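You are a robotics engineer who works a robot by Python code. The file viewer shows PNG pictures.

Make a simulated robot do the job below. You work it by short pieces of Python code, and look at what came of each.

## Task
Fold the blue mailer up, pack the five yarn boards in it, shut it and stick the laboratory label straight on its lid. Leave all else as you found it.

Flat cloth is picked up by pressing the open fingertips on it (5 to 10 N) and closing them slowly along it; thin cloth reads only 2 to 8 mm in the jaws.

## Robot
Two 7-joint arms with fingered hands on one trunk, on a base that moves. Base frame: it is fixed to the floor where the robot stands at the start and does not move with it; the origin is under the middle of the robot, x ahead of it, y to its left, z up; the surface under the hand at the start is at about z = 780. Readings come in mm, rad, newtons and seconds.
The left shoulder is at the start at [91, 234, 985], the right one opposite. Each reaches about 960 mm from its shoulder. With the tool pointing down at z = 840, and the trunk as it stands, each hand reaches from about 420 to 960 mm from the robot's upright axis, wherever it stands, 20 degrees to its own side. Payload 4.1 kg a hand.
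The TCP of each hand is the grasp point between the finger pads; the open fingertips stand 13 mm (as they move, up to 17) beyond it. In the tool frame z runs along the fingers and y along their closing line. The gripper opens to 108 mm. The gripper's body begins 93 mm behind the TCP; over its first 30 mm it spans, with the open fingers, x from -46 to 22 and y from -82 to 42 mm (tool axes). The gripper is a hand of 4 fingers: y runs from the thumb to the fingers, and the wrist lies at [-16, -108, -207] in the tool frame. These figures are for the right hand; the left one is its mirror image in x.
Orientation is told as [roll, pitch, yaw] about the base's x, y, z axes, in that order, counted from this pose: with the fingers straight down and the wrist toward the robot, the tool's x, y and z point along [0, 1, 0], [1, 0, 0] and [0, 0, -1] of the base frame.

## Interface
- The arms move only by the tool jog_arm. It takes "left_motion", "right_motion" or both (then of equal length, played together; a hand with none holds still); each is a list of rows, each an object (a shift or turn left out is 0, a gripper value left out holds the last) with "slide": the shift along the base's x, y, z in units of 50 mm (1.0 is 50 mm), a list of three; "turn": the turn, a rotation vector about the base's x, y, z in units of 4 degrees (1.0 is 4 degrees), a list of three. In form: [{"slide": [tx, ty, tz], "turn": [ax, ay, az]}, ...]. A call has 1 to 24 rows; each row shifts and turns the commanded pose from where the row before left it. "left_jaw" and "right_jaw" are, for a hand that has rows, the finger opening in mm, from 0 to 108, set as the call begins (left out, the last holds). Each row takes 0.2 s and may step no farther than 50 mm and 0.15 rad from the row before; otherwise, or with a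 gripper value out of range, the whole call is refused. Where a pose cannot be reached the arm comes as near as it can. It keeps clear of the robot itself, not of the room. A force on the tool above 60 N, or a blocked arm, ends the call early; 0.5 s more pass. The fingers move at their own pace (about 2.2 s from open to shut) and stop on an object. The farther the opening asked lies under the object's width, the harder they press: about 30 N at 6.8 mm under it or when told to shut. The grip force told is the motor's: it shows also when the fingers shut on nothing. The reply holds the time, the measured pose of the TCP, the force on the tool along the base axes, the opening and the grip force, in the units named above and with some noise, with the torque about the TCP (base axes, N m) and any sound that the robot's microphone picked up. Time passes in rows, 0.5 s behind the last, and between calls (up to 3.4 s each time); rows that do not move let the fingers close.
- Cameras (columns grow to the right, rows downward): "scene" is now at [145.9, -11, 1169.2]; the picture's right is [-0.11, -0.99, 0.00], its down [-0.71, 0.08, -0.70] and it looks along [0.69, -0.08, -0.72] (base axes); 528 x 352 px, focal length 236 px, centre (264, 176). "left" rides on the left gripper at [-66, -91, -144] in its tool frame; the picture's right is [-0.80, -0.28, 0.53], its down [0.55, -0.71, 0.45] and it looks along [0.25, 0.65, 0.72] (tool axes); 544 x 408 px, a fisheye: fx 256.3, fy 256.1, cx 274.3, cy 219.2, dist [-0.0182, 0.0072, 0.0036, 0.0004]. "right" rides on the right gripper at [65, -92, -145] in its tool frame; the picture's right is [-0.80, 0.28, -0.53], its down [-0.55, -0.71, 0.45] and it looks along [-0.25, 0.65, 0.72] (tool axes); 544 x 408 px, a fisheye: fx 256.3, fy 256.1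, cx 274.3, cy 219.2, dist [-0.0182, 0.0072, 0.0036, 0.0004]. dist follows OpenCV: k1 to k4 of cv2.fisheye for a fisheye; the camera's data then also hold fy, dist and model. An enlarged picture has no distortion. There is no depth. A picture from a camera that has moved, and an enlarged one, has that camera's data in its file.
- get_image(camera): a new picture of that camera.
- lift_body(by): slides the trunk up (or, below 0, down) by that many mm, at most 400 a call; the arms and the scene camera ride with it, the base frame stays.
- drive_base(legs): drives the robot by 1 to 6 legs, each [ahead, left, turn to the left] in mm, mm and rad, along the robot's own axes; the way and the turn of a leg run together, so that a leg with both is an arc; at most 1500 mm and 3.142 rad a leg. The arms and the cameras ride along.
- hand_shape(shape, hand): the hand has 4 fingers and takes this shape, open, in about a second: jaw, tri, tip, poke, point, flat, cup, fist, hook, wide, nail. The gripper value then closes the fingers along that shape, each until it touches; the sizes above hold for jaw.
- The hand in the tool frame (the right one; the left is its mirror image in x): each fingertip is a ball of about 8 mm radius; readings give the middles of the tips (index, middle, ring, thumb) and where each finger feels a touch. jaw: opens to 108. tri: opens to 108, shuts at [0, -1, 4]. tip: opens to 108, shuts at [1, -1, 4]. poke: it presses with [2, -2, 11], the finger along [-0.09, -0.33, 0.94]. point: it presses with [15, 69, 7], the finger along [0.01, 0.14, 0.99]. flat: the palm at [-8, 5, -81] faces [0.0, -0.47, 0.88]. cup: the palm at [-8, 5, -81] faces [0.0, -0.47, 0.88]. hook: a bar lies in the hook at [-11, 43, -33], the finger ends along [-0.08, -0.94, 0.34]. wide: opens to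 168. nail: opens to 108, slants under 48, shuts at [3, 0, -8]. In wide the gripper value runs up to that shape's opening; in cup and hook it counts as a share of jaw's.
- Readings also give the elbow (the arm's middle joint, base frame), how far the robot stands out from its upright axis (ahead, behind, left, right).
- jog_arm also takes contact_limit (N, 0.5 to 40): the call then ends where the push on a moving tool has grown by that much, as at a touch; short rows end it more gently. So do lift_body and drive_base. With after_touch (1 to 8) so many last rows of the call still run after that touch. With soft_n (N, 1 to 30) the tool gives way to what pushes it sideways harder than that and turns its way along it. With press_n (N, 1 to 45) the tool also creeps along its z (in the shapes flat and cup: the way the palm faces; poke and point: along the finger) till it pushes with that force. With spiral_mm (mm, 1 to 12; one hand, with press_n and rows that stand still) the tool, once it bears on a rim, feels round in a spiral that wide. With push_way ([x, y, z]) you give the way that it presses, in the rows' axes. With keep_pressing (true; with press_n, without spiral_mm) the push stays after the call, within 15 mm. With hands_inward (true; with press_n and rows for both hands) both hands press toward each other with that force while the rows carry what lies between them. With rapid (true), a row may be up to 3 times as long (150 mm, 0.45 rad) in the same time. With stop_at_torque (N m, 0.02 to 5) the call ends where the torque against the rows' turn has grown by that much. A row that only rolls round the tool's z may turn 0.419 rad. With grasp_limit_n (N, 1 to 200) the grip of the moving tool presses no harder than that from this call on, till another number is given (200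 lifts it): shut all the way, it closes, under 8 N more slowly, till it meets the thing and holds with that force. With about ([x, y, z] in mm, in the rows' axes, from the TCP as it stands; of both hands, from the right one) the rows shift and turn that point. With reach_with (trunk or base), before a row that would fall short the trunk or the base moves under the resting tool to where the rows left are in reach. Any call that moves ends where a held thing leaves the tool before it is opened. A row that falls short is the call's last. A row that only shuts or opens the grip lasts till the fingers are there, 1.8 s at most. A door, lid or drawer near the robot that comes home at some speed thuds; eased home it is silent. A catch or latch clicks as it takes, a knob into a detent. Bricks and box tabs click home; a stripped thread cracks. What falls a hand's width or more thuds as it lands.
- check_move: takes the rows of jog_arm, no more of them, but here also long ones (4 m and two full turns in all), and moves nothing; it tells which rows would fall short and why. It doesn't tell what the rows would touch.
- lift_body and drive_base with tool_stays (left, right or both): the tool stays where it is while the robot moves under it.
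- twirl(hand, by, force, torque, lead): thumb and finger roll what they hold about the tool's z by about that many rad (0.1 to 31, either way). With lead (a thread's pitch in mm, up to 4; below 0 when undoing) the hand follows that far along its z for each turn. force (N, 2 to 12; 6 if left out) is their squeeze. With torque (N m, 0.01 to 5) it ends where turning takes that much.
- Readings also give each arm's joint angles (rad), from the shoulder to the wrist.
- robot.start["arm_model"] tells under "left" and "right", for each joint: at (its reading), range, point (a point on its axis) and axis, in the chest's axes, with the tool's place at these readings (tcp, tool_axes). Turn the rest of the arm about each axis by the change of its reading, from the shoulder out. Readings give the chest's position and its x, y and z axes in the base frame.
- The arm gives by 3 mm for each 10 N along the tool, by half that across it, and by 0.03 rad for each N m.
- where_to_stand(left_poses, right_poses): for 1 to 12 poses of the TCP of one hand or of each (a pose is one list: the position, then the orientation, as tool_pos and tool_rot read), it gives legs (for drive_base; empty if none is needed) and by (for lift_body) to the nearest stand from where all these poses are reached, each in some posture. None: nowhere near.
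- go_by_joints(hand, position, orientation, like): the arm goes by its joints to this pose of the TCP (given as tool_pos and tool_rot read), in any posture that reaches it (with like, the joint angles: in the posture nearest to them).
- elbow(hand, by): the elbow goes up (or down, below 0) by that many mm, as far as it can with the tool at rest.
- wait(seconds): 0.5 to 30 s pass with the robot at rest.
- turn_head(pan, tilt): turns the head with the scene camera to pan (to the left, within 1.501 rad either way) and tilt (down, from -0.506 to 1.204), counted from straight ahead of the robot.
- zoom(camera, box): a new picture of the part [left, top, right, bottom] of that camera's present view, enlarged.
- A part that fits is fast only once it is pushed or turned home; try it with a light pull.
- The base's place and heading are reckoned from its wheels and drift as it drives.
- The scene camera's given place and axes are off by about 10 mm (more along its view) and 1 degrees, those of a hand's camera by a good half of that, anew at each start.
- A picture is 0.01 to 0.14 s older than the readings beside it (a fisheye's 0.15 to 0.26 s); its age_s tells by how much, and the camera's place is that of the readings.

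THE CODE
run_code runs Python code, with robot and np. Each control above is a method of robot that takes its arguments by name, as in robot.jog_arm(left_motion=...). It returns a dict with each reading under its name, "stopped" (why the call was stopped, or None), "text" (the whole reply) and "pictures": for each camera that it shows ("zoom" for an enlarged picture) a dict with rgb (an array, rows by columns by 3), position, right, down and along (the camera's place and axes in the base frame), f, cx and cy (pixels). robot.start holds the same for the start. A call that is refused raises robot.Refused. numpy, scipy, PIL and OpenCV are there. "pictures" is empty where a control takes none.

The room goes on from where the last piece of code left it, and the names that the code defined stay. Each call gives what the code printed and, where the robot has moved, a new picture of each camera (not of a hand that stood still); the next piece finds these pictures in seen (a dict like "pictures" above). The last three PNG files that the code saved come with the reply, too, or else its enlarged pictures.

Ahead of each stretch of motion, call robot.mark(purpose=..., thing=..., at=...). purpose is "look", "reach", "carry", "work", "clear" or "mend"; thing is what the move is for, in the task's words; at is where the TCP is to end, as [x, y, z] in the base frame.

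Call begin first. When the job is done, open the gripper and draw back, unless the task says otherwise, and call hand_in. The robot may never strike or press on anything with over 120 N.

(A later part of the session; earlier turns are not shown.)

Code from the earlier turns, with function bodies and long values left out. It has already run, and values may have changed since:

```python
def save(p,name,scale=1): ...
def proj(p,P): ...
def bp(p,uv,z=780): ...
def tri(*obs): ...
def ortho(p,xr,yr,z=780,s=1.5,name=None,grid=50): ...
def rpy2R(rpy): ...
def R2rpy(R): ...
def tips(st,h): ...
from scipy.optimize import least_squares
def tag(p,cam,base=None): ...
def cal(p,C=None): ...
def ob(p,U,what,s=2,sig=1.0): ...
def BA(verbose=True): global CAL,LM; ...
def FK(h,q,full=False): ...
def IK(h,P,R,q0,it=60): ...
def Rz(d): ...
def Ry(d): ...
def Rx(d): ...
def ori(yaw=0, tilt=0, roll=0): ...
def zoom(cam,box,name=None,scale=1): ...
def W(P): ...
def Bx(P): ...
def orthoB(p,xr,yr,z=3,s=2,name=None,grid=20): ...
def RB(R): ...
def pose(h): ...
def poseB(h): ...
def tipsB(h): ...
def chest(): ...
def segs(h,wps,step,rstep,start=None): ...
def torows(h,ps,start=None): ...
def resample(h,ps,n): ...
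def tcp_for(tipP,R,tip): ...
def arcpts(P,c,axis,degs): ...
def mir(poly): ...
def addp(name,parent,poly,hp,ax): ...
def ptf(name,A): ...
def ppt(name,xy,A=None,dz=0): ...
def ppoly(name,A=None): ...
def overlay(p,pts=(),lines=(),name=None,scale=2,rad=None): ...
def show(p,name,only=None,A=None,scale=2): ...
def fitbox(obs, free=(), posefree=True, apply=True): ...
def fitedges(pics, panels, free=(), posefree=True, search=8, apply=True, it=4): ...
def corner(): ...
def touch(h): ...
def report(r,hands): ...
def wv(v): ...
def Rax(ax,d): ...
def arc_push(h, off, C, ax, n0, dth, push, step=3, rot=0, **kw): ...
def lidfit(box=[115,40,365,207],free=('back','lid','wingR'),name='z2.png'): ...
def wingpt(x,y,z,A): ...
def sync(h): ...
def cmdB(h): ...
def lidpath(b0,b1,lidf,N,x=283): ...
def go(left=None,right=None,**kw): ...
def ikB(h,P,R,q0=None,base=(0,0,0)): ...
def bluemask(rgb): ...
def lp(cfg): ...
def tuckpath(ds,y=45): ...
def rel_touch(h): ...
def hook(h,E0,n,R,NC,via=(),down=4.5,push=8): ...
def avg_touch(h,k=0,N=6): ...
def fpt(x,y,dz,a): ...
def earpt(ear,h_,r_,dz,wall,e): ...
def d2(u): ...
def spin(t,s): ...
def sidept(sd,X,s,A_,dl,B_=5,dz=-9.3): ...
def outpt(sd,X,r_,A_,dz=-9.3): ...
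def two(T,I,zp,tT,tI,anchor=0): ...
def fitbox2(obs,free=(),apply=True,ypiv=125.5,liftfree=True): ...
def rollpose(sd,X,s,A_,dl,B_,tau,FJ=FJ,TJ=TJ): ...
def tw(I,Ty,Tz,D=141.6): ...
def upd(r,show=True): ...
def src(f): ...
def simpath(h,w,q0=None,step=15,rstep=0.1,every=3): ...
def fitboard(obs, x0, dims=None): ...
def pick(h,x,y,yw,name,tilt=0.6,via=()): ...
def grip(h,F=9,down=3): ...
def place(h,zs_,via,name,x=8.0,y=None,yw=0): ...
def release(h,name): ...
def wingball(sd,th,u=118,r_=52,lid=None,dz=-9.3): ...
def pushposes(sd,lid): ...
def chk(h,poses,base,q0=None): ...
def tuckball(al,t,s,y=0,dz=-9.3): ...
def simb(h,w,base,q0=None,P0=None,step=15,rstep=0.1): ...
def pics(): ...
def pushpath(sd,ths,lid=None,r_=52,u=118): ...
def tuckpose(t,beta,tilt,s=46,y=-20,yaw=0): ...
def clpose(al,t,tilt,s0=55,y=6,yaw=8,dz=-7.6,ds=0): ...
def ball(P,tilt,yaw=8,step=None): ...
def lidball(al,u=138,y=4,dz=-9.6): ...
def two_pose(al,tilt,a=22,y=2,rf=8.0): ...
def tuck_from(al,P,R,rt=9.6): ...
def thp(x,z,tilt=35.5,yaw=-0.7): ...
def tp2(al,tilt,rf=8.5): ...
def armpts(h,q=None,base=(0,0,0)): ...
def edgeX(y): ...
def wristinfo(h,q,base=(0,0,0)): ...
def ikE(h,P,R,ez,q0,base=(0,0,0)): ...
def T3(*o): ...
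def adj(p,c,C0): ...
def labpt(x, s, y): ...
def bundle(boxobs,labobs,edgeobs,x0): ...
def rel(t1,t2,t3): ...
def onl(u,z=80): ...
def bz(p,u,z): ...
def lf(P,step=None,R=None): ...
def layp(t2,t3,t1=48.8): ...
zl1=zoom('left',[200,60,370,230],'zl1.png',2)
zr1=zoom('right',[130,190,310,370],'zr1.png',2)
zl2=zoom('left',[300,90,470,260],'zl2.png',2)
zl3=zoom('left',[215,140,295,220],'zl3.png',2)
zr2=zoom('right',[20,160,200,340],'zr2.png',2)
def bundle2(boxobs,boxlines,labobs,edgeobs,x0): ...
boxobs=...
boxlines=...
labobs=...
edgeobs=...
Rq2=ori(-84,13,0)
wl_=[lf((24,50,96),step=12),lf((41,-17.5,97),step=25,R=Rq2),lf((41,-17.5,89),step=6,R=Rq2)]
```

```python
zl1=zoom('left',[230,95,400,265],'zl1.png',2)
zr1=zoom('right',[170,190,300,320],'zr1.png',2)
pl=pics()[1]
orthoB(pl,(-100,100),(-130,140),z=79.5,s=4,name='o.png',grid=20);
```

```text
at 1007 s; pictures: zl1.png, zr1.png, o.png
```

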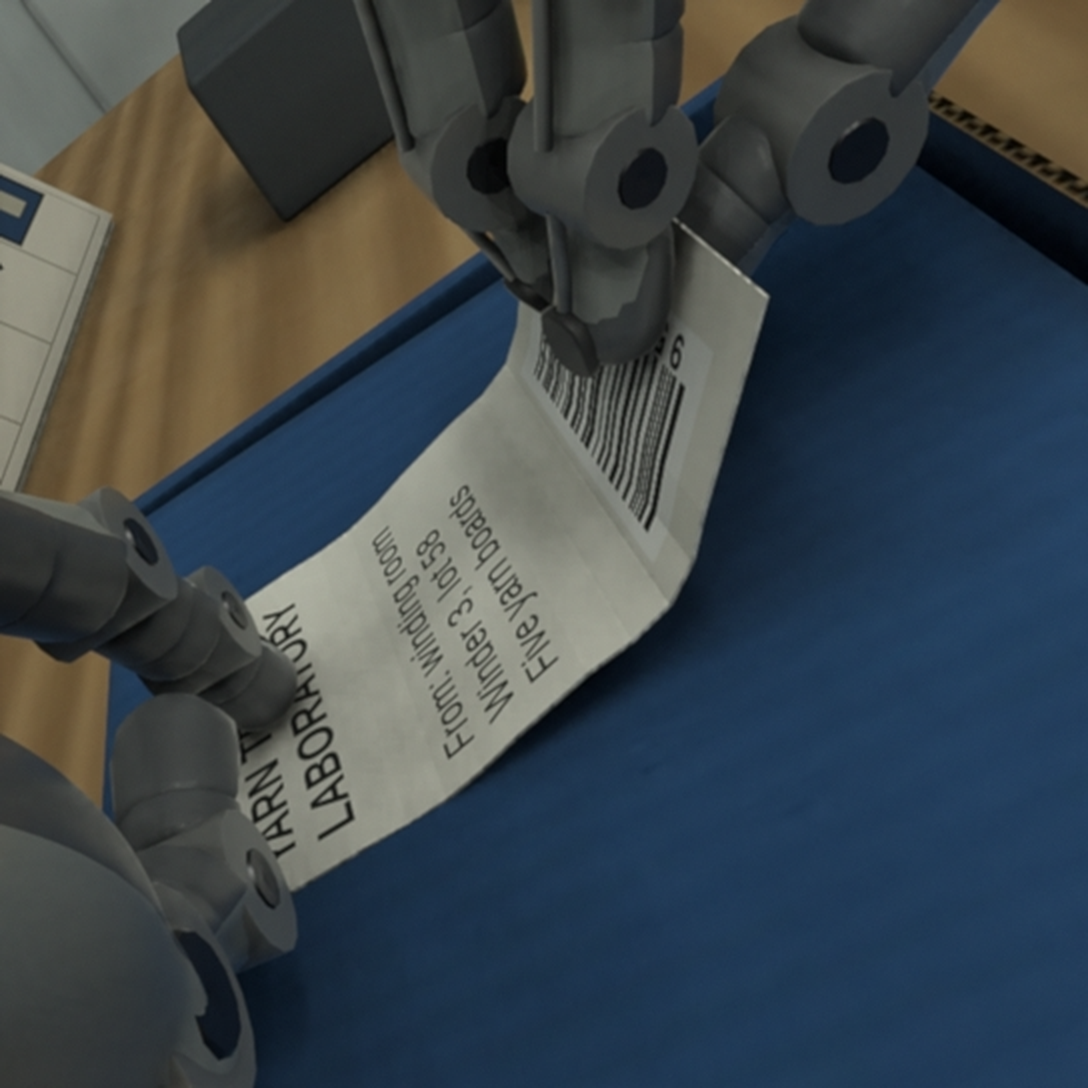

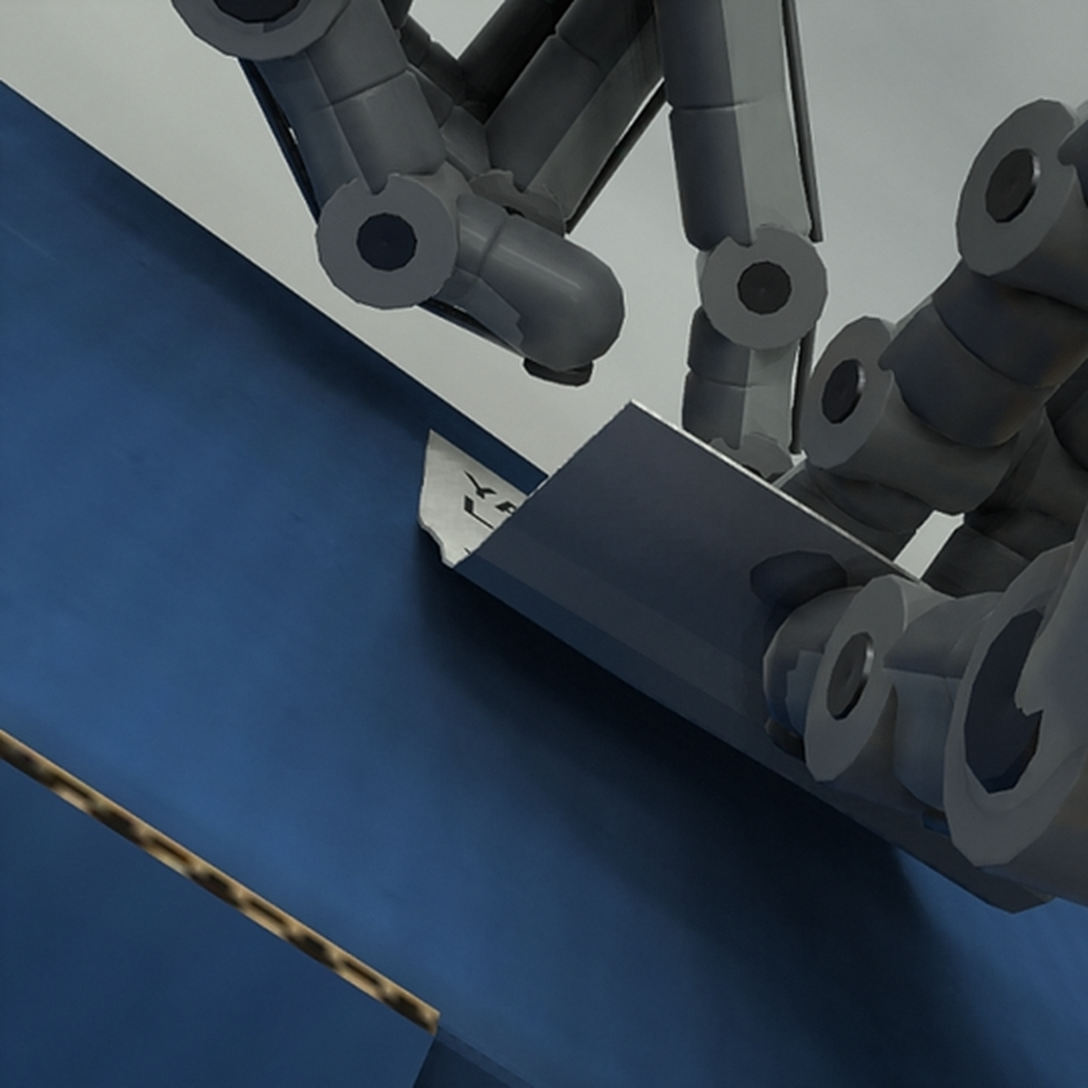

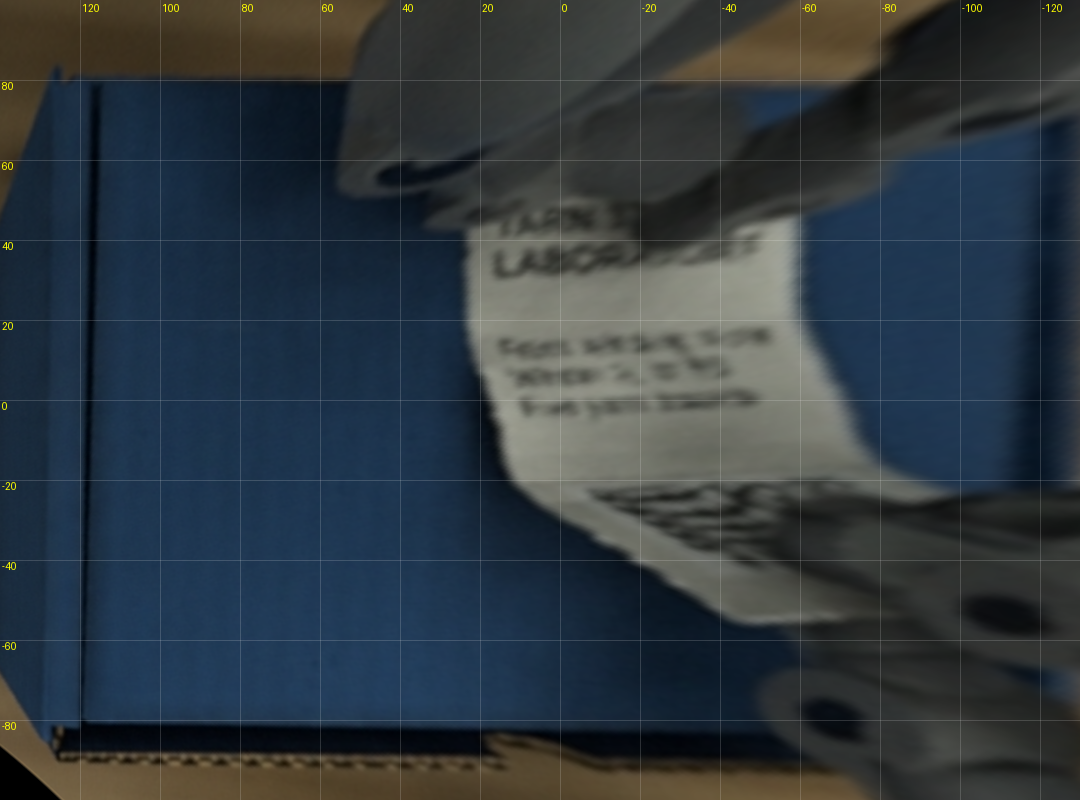

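```python
orthoB(zl1,(-70,90),(-130,60),z=79.5,s=6,name='o.png',grid=10);
print(Bx(cal(zl1)['position']))
zl2=zoom('left',[380,150,544,330],'zl2.png',2)
zl3=zoom('left',[200,240,360,400],'zl3.png',2)
```

```text
[-26.7 166.5 195. ]
at 1007 s; pictures: o.png, zl2.png, zl3.png
```

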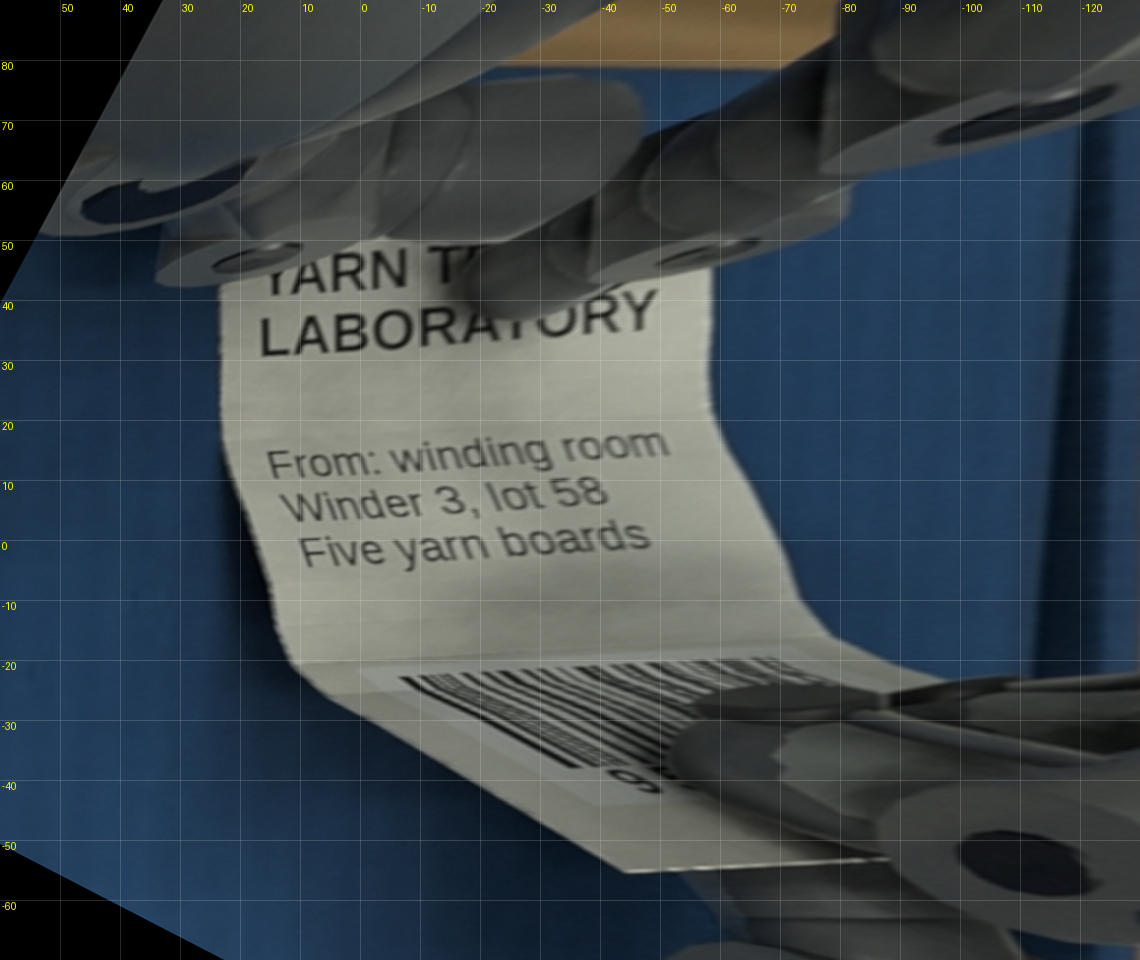

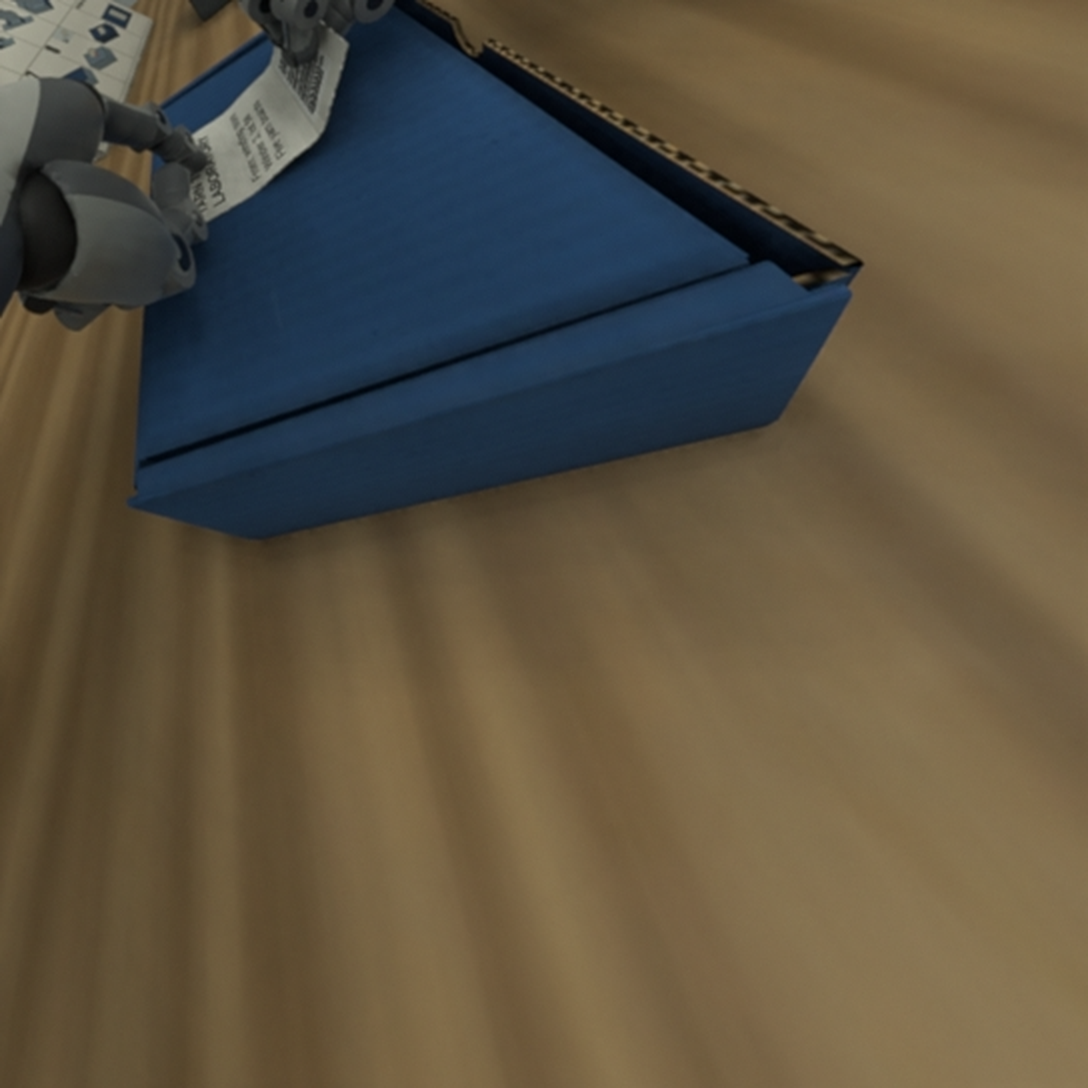

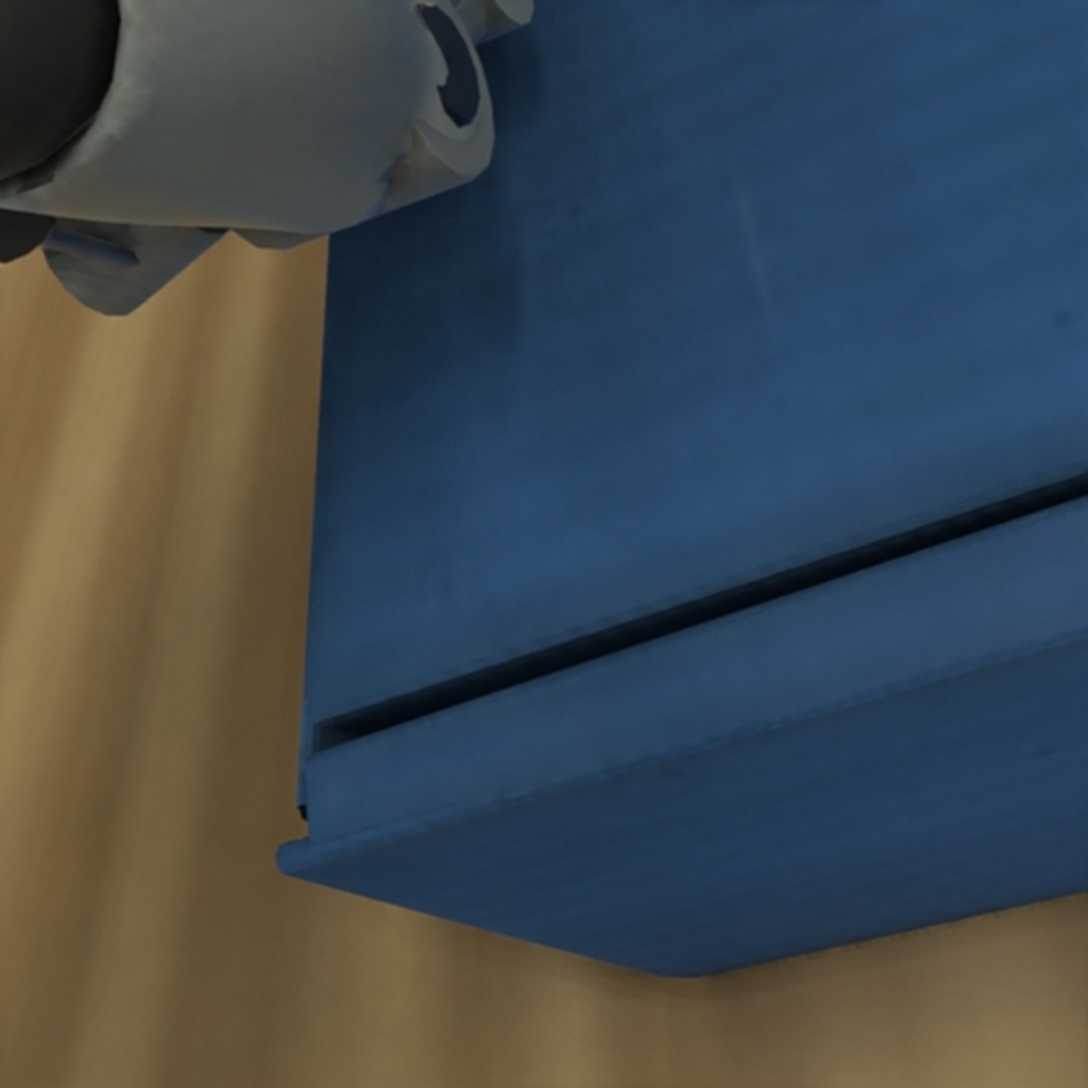

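```python
Pc,Rc=cmdB('right'); piv=np.array([41,-17,81.]); dR=Rz(-3.4)@Rx(3.0)
Pn=piv+dR@(Pc-piv)+[0,0,-1.0]; Rn=dR@Rc; print(Pc,Pn)
robot.mark(purpose='work',thing='laboratory label',at=W(Pn).round().tolist())
r=go(right=[(Pn,Rn)],step=1.5,rstep=0.02)
zl1=zoom('left',[230,95,400,265],'zl1.png',2)
orthoB(zl1,(-70,90),(-130,60),z=79.5,s=6,name='o.png',grid=10);
```

```text
[-35.3 -11.6 112.7] [-34.9  -8.7 111.9]
t=1008.8 
  left F [0.4 1.  1.4]
  right P [-36.2 -10.8 112.3] rpy [ -0.2 -48.   -0.6] F [-0.07, -2.21, 0.6] w 0.1 g 10.1 lag [ 1.3  2.1 -0.4] touch [[-37.1, -2.4, 106.8], [-37.5, -20.4, 107.9], None, [-37.0, -9.7, 106.9]]
at 1009 s; pictures: scene, right, zl1.png, o.png
```

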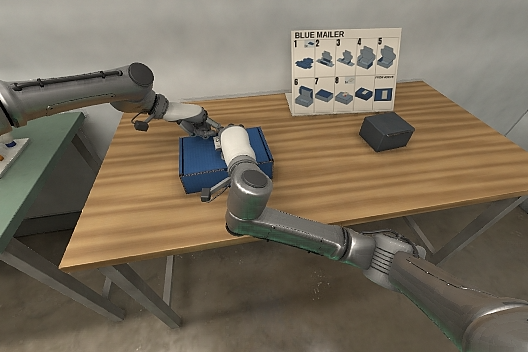

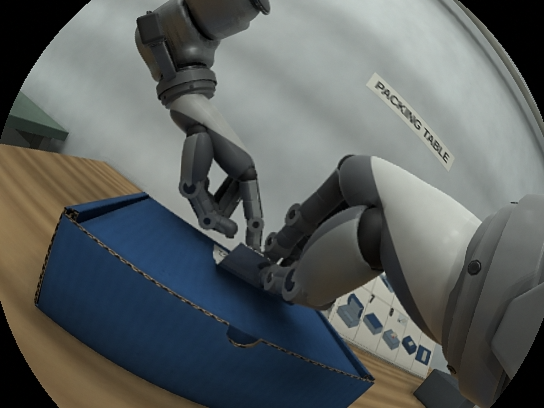

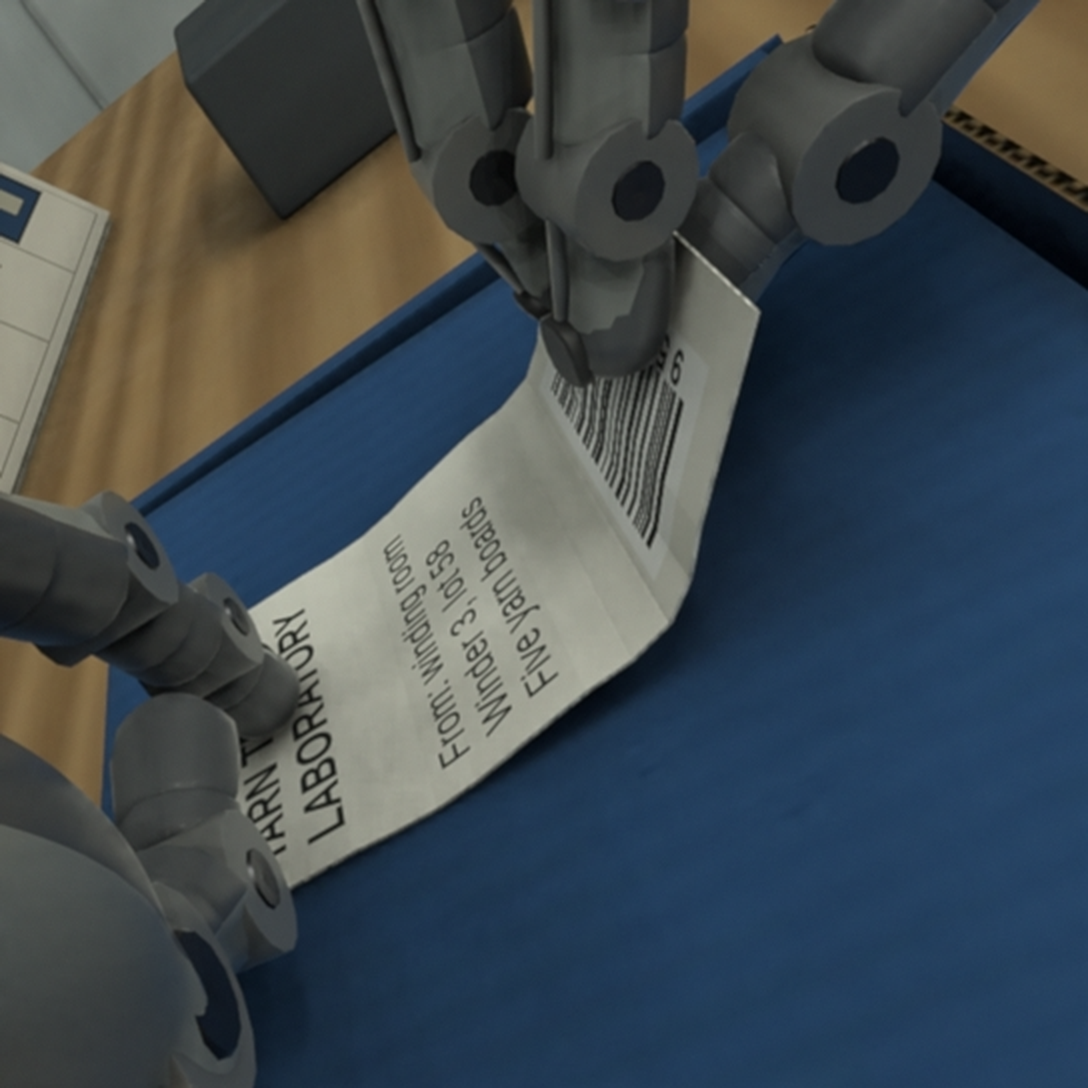

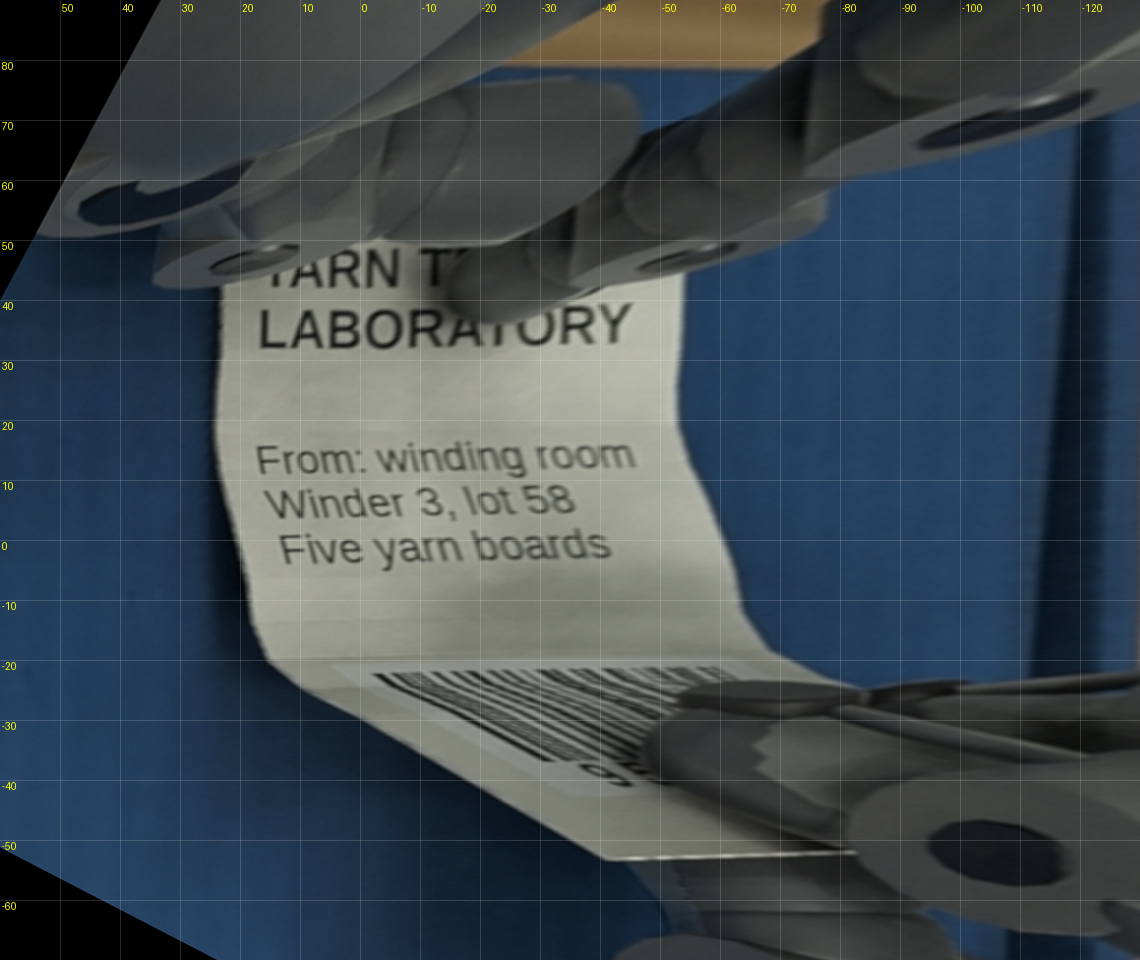

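```python
Pc,Rc=cmdB('right'); piv=np.array([41,-17,81.]); dR=Rz(-1.6)
Pn=piv+dR@(Pc-piv); Rn=dR@Rc; print(Pc,Pn)
r=go(right=[(Pn,Rn)],step=1.2,rstep=0.02)
zl1=zoom('left',[230,95,400,265],'zl1.png',2)
orthoB(zl1,(-70,90),(-130,60),z=79.5,s=6,name='o.png',grid=10);
```

```text
[-34.9  -8.7 111.9] [-34.7  -6.6 111.9]
t=1009.6 
  left F [0.1 0.9 1.3]
  right P [-35.3  -8.4 112.7] rpy [ -0.3 -47.9  -2.3] F [0.48, -1.94, 0.4] w 0.1 g 10.2 lag [ 0.6  1.7 -0.8] touch [[-34.7, 0.2, 108.3], [-34.8, -18.0, 108.3], None, [-35.3, -7.4, 107.6]]
at 1010 s; pictures: scene, left, zl1.png, o.png
```

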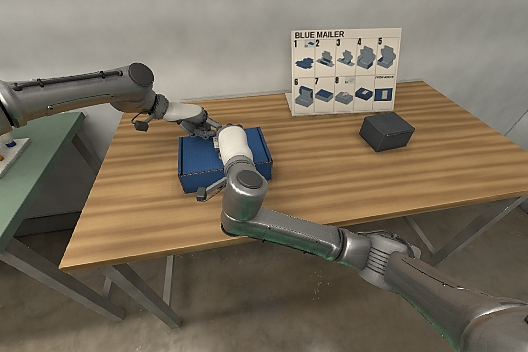

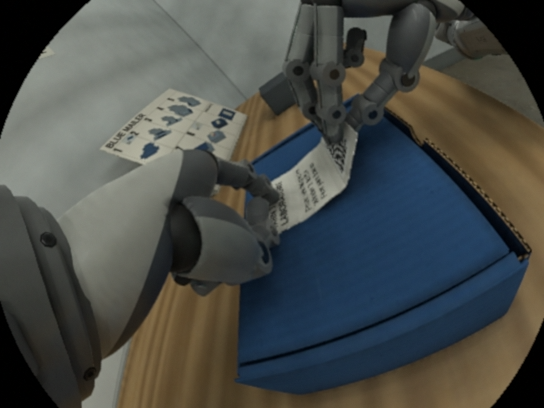

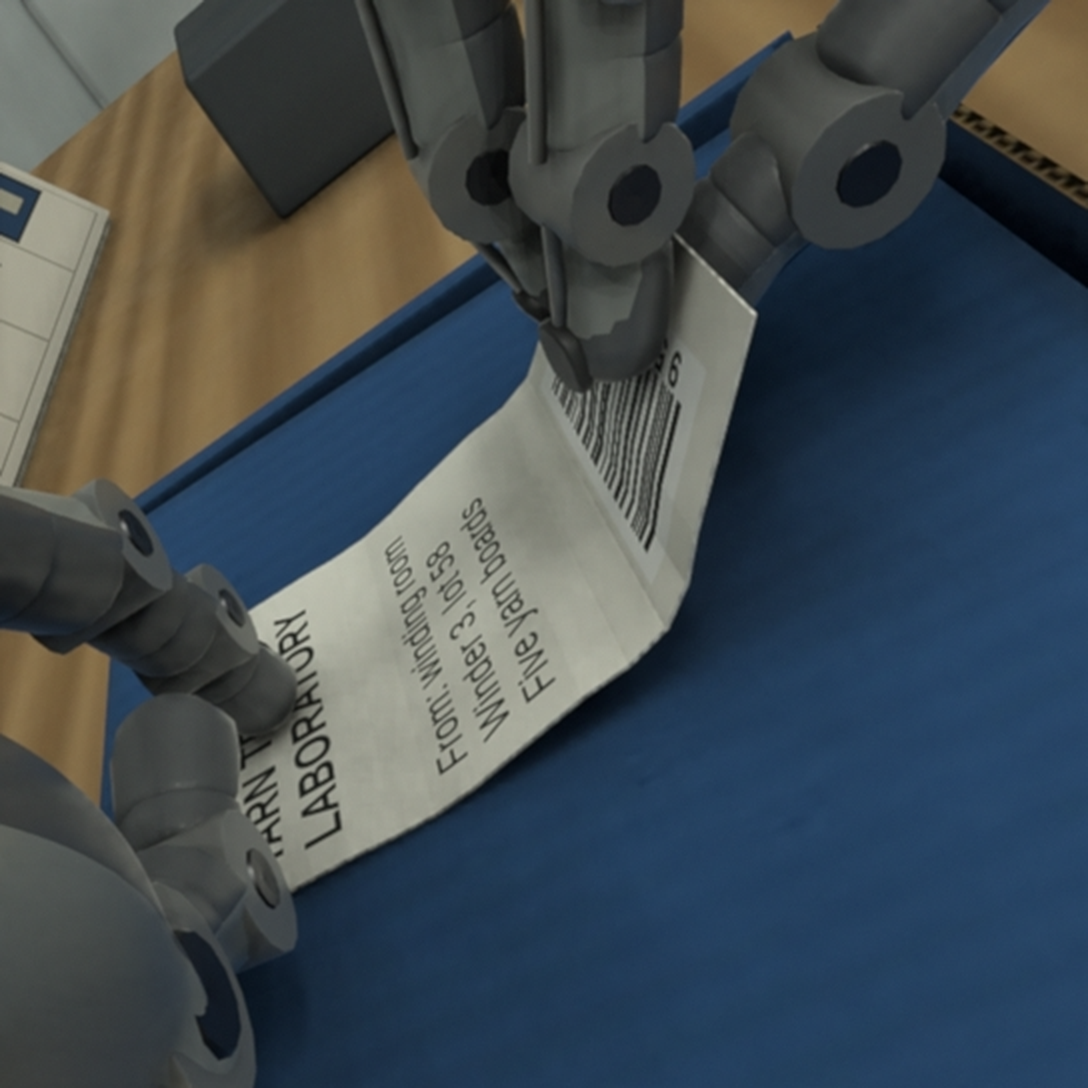

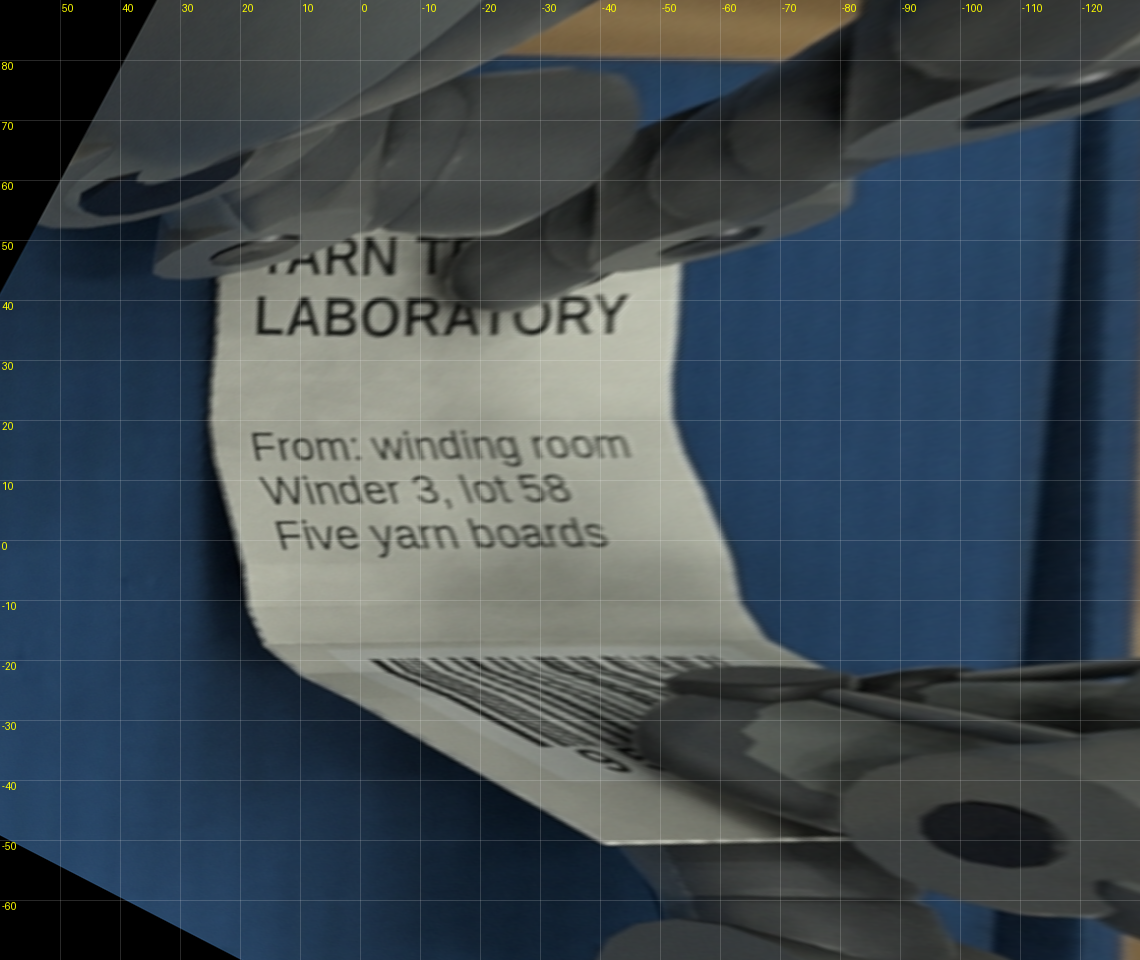

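```python
zw=zoom('left',[215,90,535,400],'zw.png',2)
o=orthoB(zw,(-100,100),(-130,140),z=78.5,s=4,name='o.png',grid=0)
def edge_fit(o,xr,yr,s,Yspan,Xc,hw=4,chan=None):
    # edge running along Y near X=Xc
    g=o.astype(float); g=(g[...,0]-g[...,2]) if chan=='rb' else g.mean(-1)
    pts=[]
    for (y0,y1) in Yspan:
        for y in np.arange(y0,y1,2.0):
            c=int((yr[1]-y)*s); r0_=int((xr[1]-Xc-hw)*s); r1_=int((xr[1]-Xc+hw)*s)
            col=g[r0_:r1_,c-2:c+3].mean(1); d=np.abs(np.gradient(col)); k=d.argmax(); a,b=max(k-3,0),min(k+4,len(d)); kk=(np.arange(a,b)*d[a:b]).sum()/d[a:b].sum()
            pts.append((y,xr[1]-(r0_+kk+0.5)/s))
    pts=np.array(pts); m=np.polyfit(pts[:,0],pts[:,1],1); res=pts[:,1]-np.polyval(m,pts[:,0]); k=np.abs(res)<max(2*res.std(),0.2); m=np.polyfit(pts[k,0],pts[k,1],1)
    return round(-np.degrees(np.arctan(m[0])),2),round(m[1],1),round(res[k].std(),2)
print('back',edge_fit(o,(-100,100),(-130,140),4,[(45,110),(-65,-30)],81,chan='rb'))
print('front',edge_fit(o,(-100,100),(-130,140),4,[(25,110),(-40,-15)],-81,hw=3))
```

```text
back (np.float64(-1.31), np.float64(81.6), np.float64(0.6))
front (np.float64(-1.49), np.float64(-80.9), np.float64(0.12))
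at 1010 s; pictures: zw.png, o.png
```

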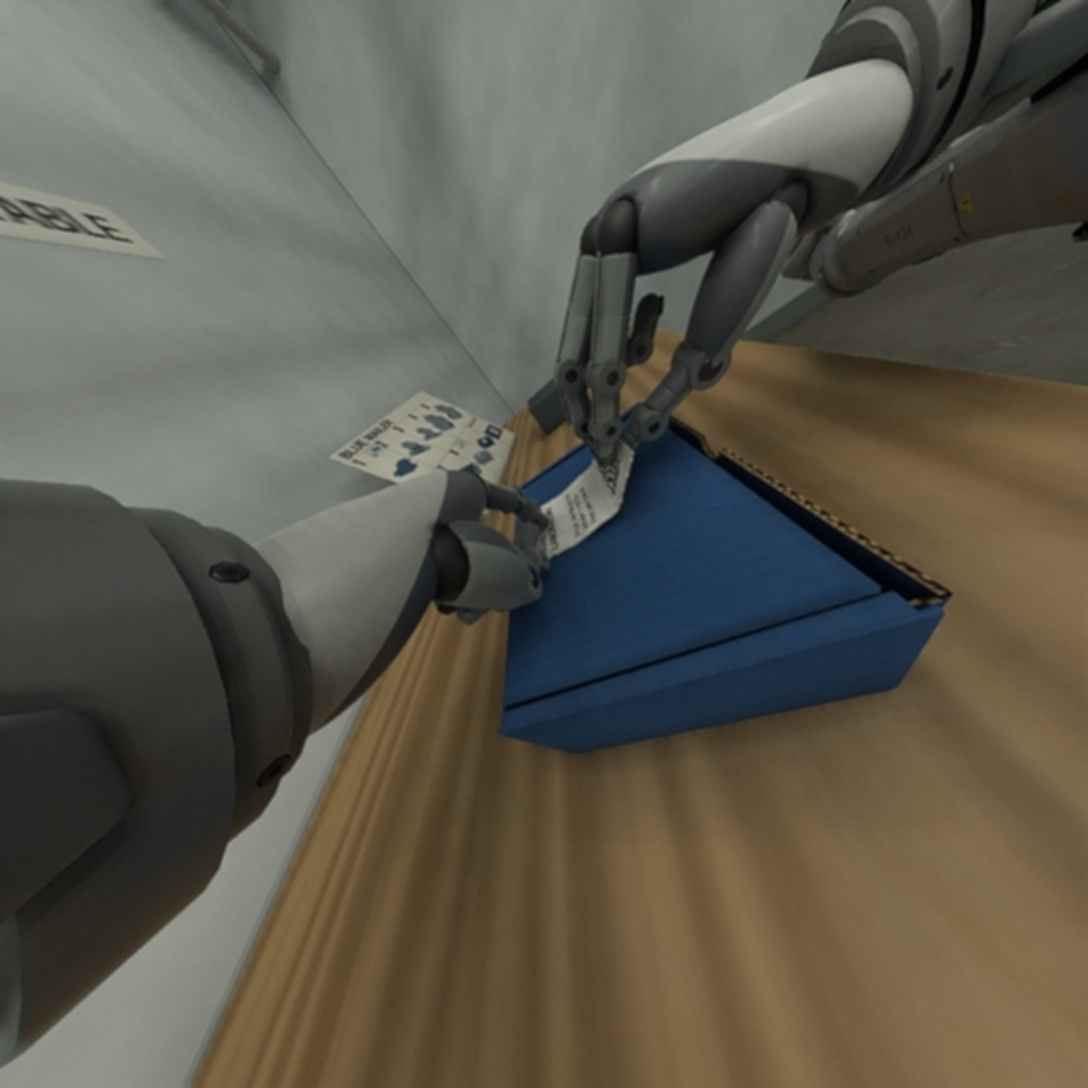

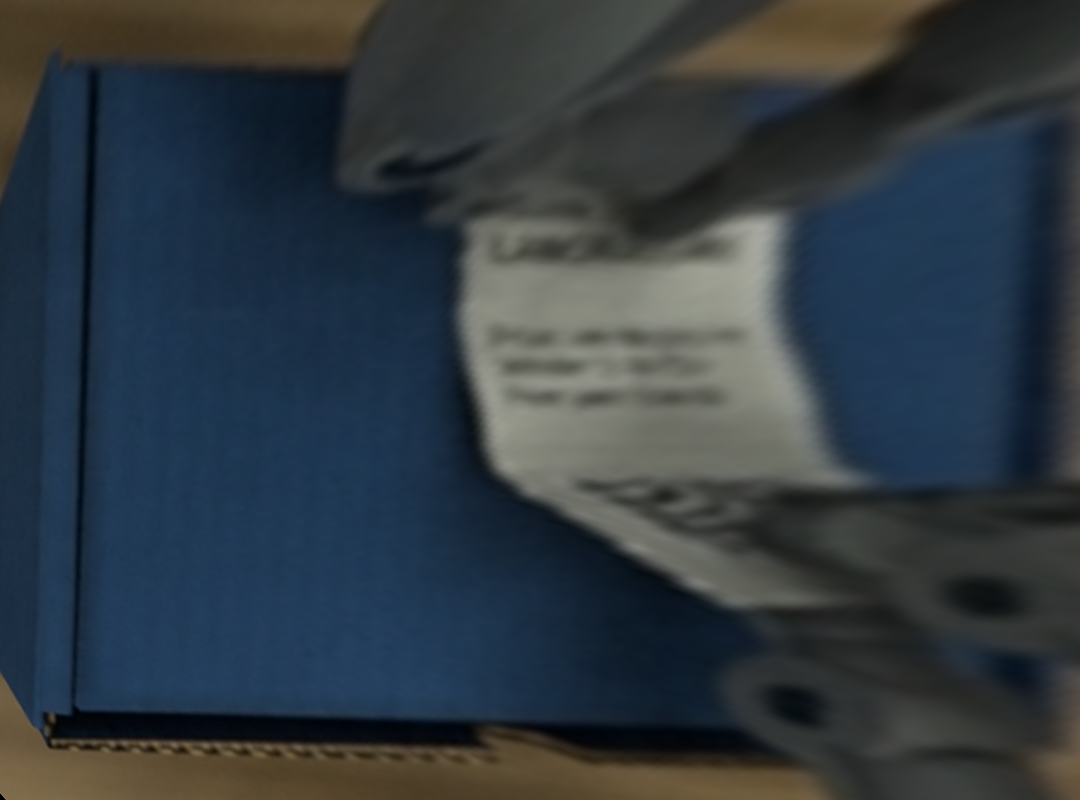

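```python
robot.mark(purpose='work',thing='laboratory label',at=W(poseB('left')[0]).round().tolist())
r=go(left=[cmdB('left')],hold=6,press_n=15,push_way=[0,0,-1],keep_pressing=True)
print(r['text'][:900])
print(tipsB('left'),touch('left'))
zl1=zoom('left',[230,95,400,265],'zl1.png',2)
zr1=zoom('right',[170,190,300,320],'zr1.png',2)
```

```text
t=1011.5 
  left P [47.9 50.4 64. ] rpy [  0.  -15.  -84.1] F [-0.44, 3.34, 10.0] w 0.1 g 0.0 lag [ 0.1 -0.9 -3. ] touch [[39.7, -19.0, 79.2], None, None, None]
  right F [ 0.2 -0.4 -0.2]
clock: 1011.5
left_tool_pos: [691.0, 240.7, 844.0]
left_tool_rot: [0.0, -0.262, -1.759]
left_ft_force: [0.7, 3.3, 13.6]
left_mean force: [0.54, 3.32, 10.0]
left_still pressing with: 15
left_ft_torque: [-0.99, 0.4, -0.05]
left_width: 0.1
left_grasp_force: 0.0
left_shape: point
left_fingertips: [[-15.1, 69.9, -1.6], [11.5, -7.0, -60.4], [27.4, -11.2, -68.2], [-11.3, 33.4, -28.4]]
left_touch: [[-15.3, 69.8, 3.0], -, -, -]
left_joint angles: [1.403, 0.822, -1.41, 1.316, 2.339, -0.71, -0.962]
left_elbow: [539.1, 656.4, 1115.0]
right_tool_pos: [594.4, 208.8, 893.7]
right_tool_rot: [-0.007, -0.837, -0.331]
right_ft_force: [0.9, 0.2, 0.2]
right_mean force: [0.07, -0.43, -0.18]
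right_ft_torque: [-0.01, -0.02, -0.03]
right_width: 0.1
right_grasp_force: 10.2
right_shape: tri
right_fingertips: [[9.7, 1.6, 4.1], [-10.0, 2.5, 2.8], [-26.3, -5.9, -71.4], [1.0, -9.7, 2.7]]
right_touch: [[9.1, -4.2, 3.1]
[[ 39.8 -17.9  83.7]
 [ 57.1  73.9 120.5]
 [ 72.3  81.6 127. ]
 [ 39.3  24.5 100.1]] [[39.7, -19.0, 79.2], None, None, None]
at 1012 s; pictures: scene, left, zl1.png, zr1.png
```

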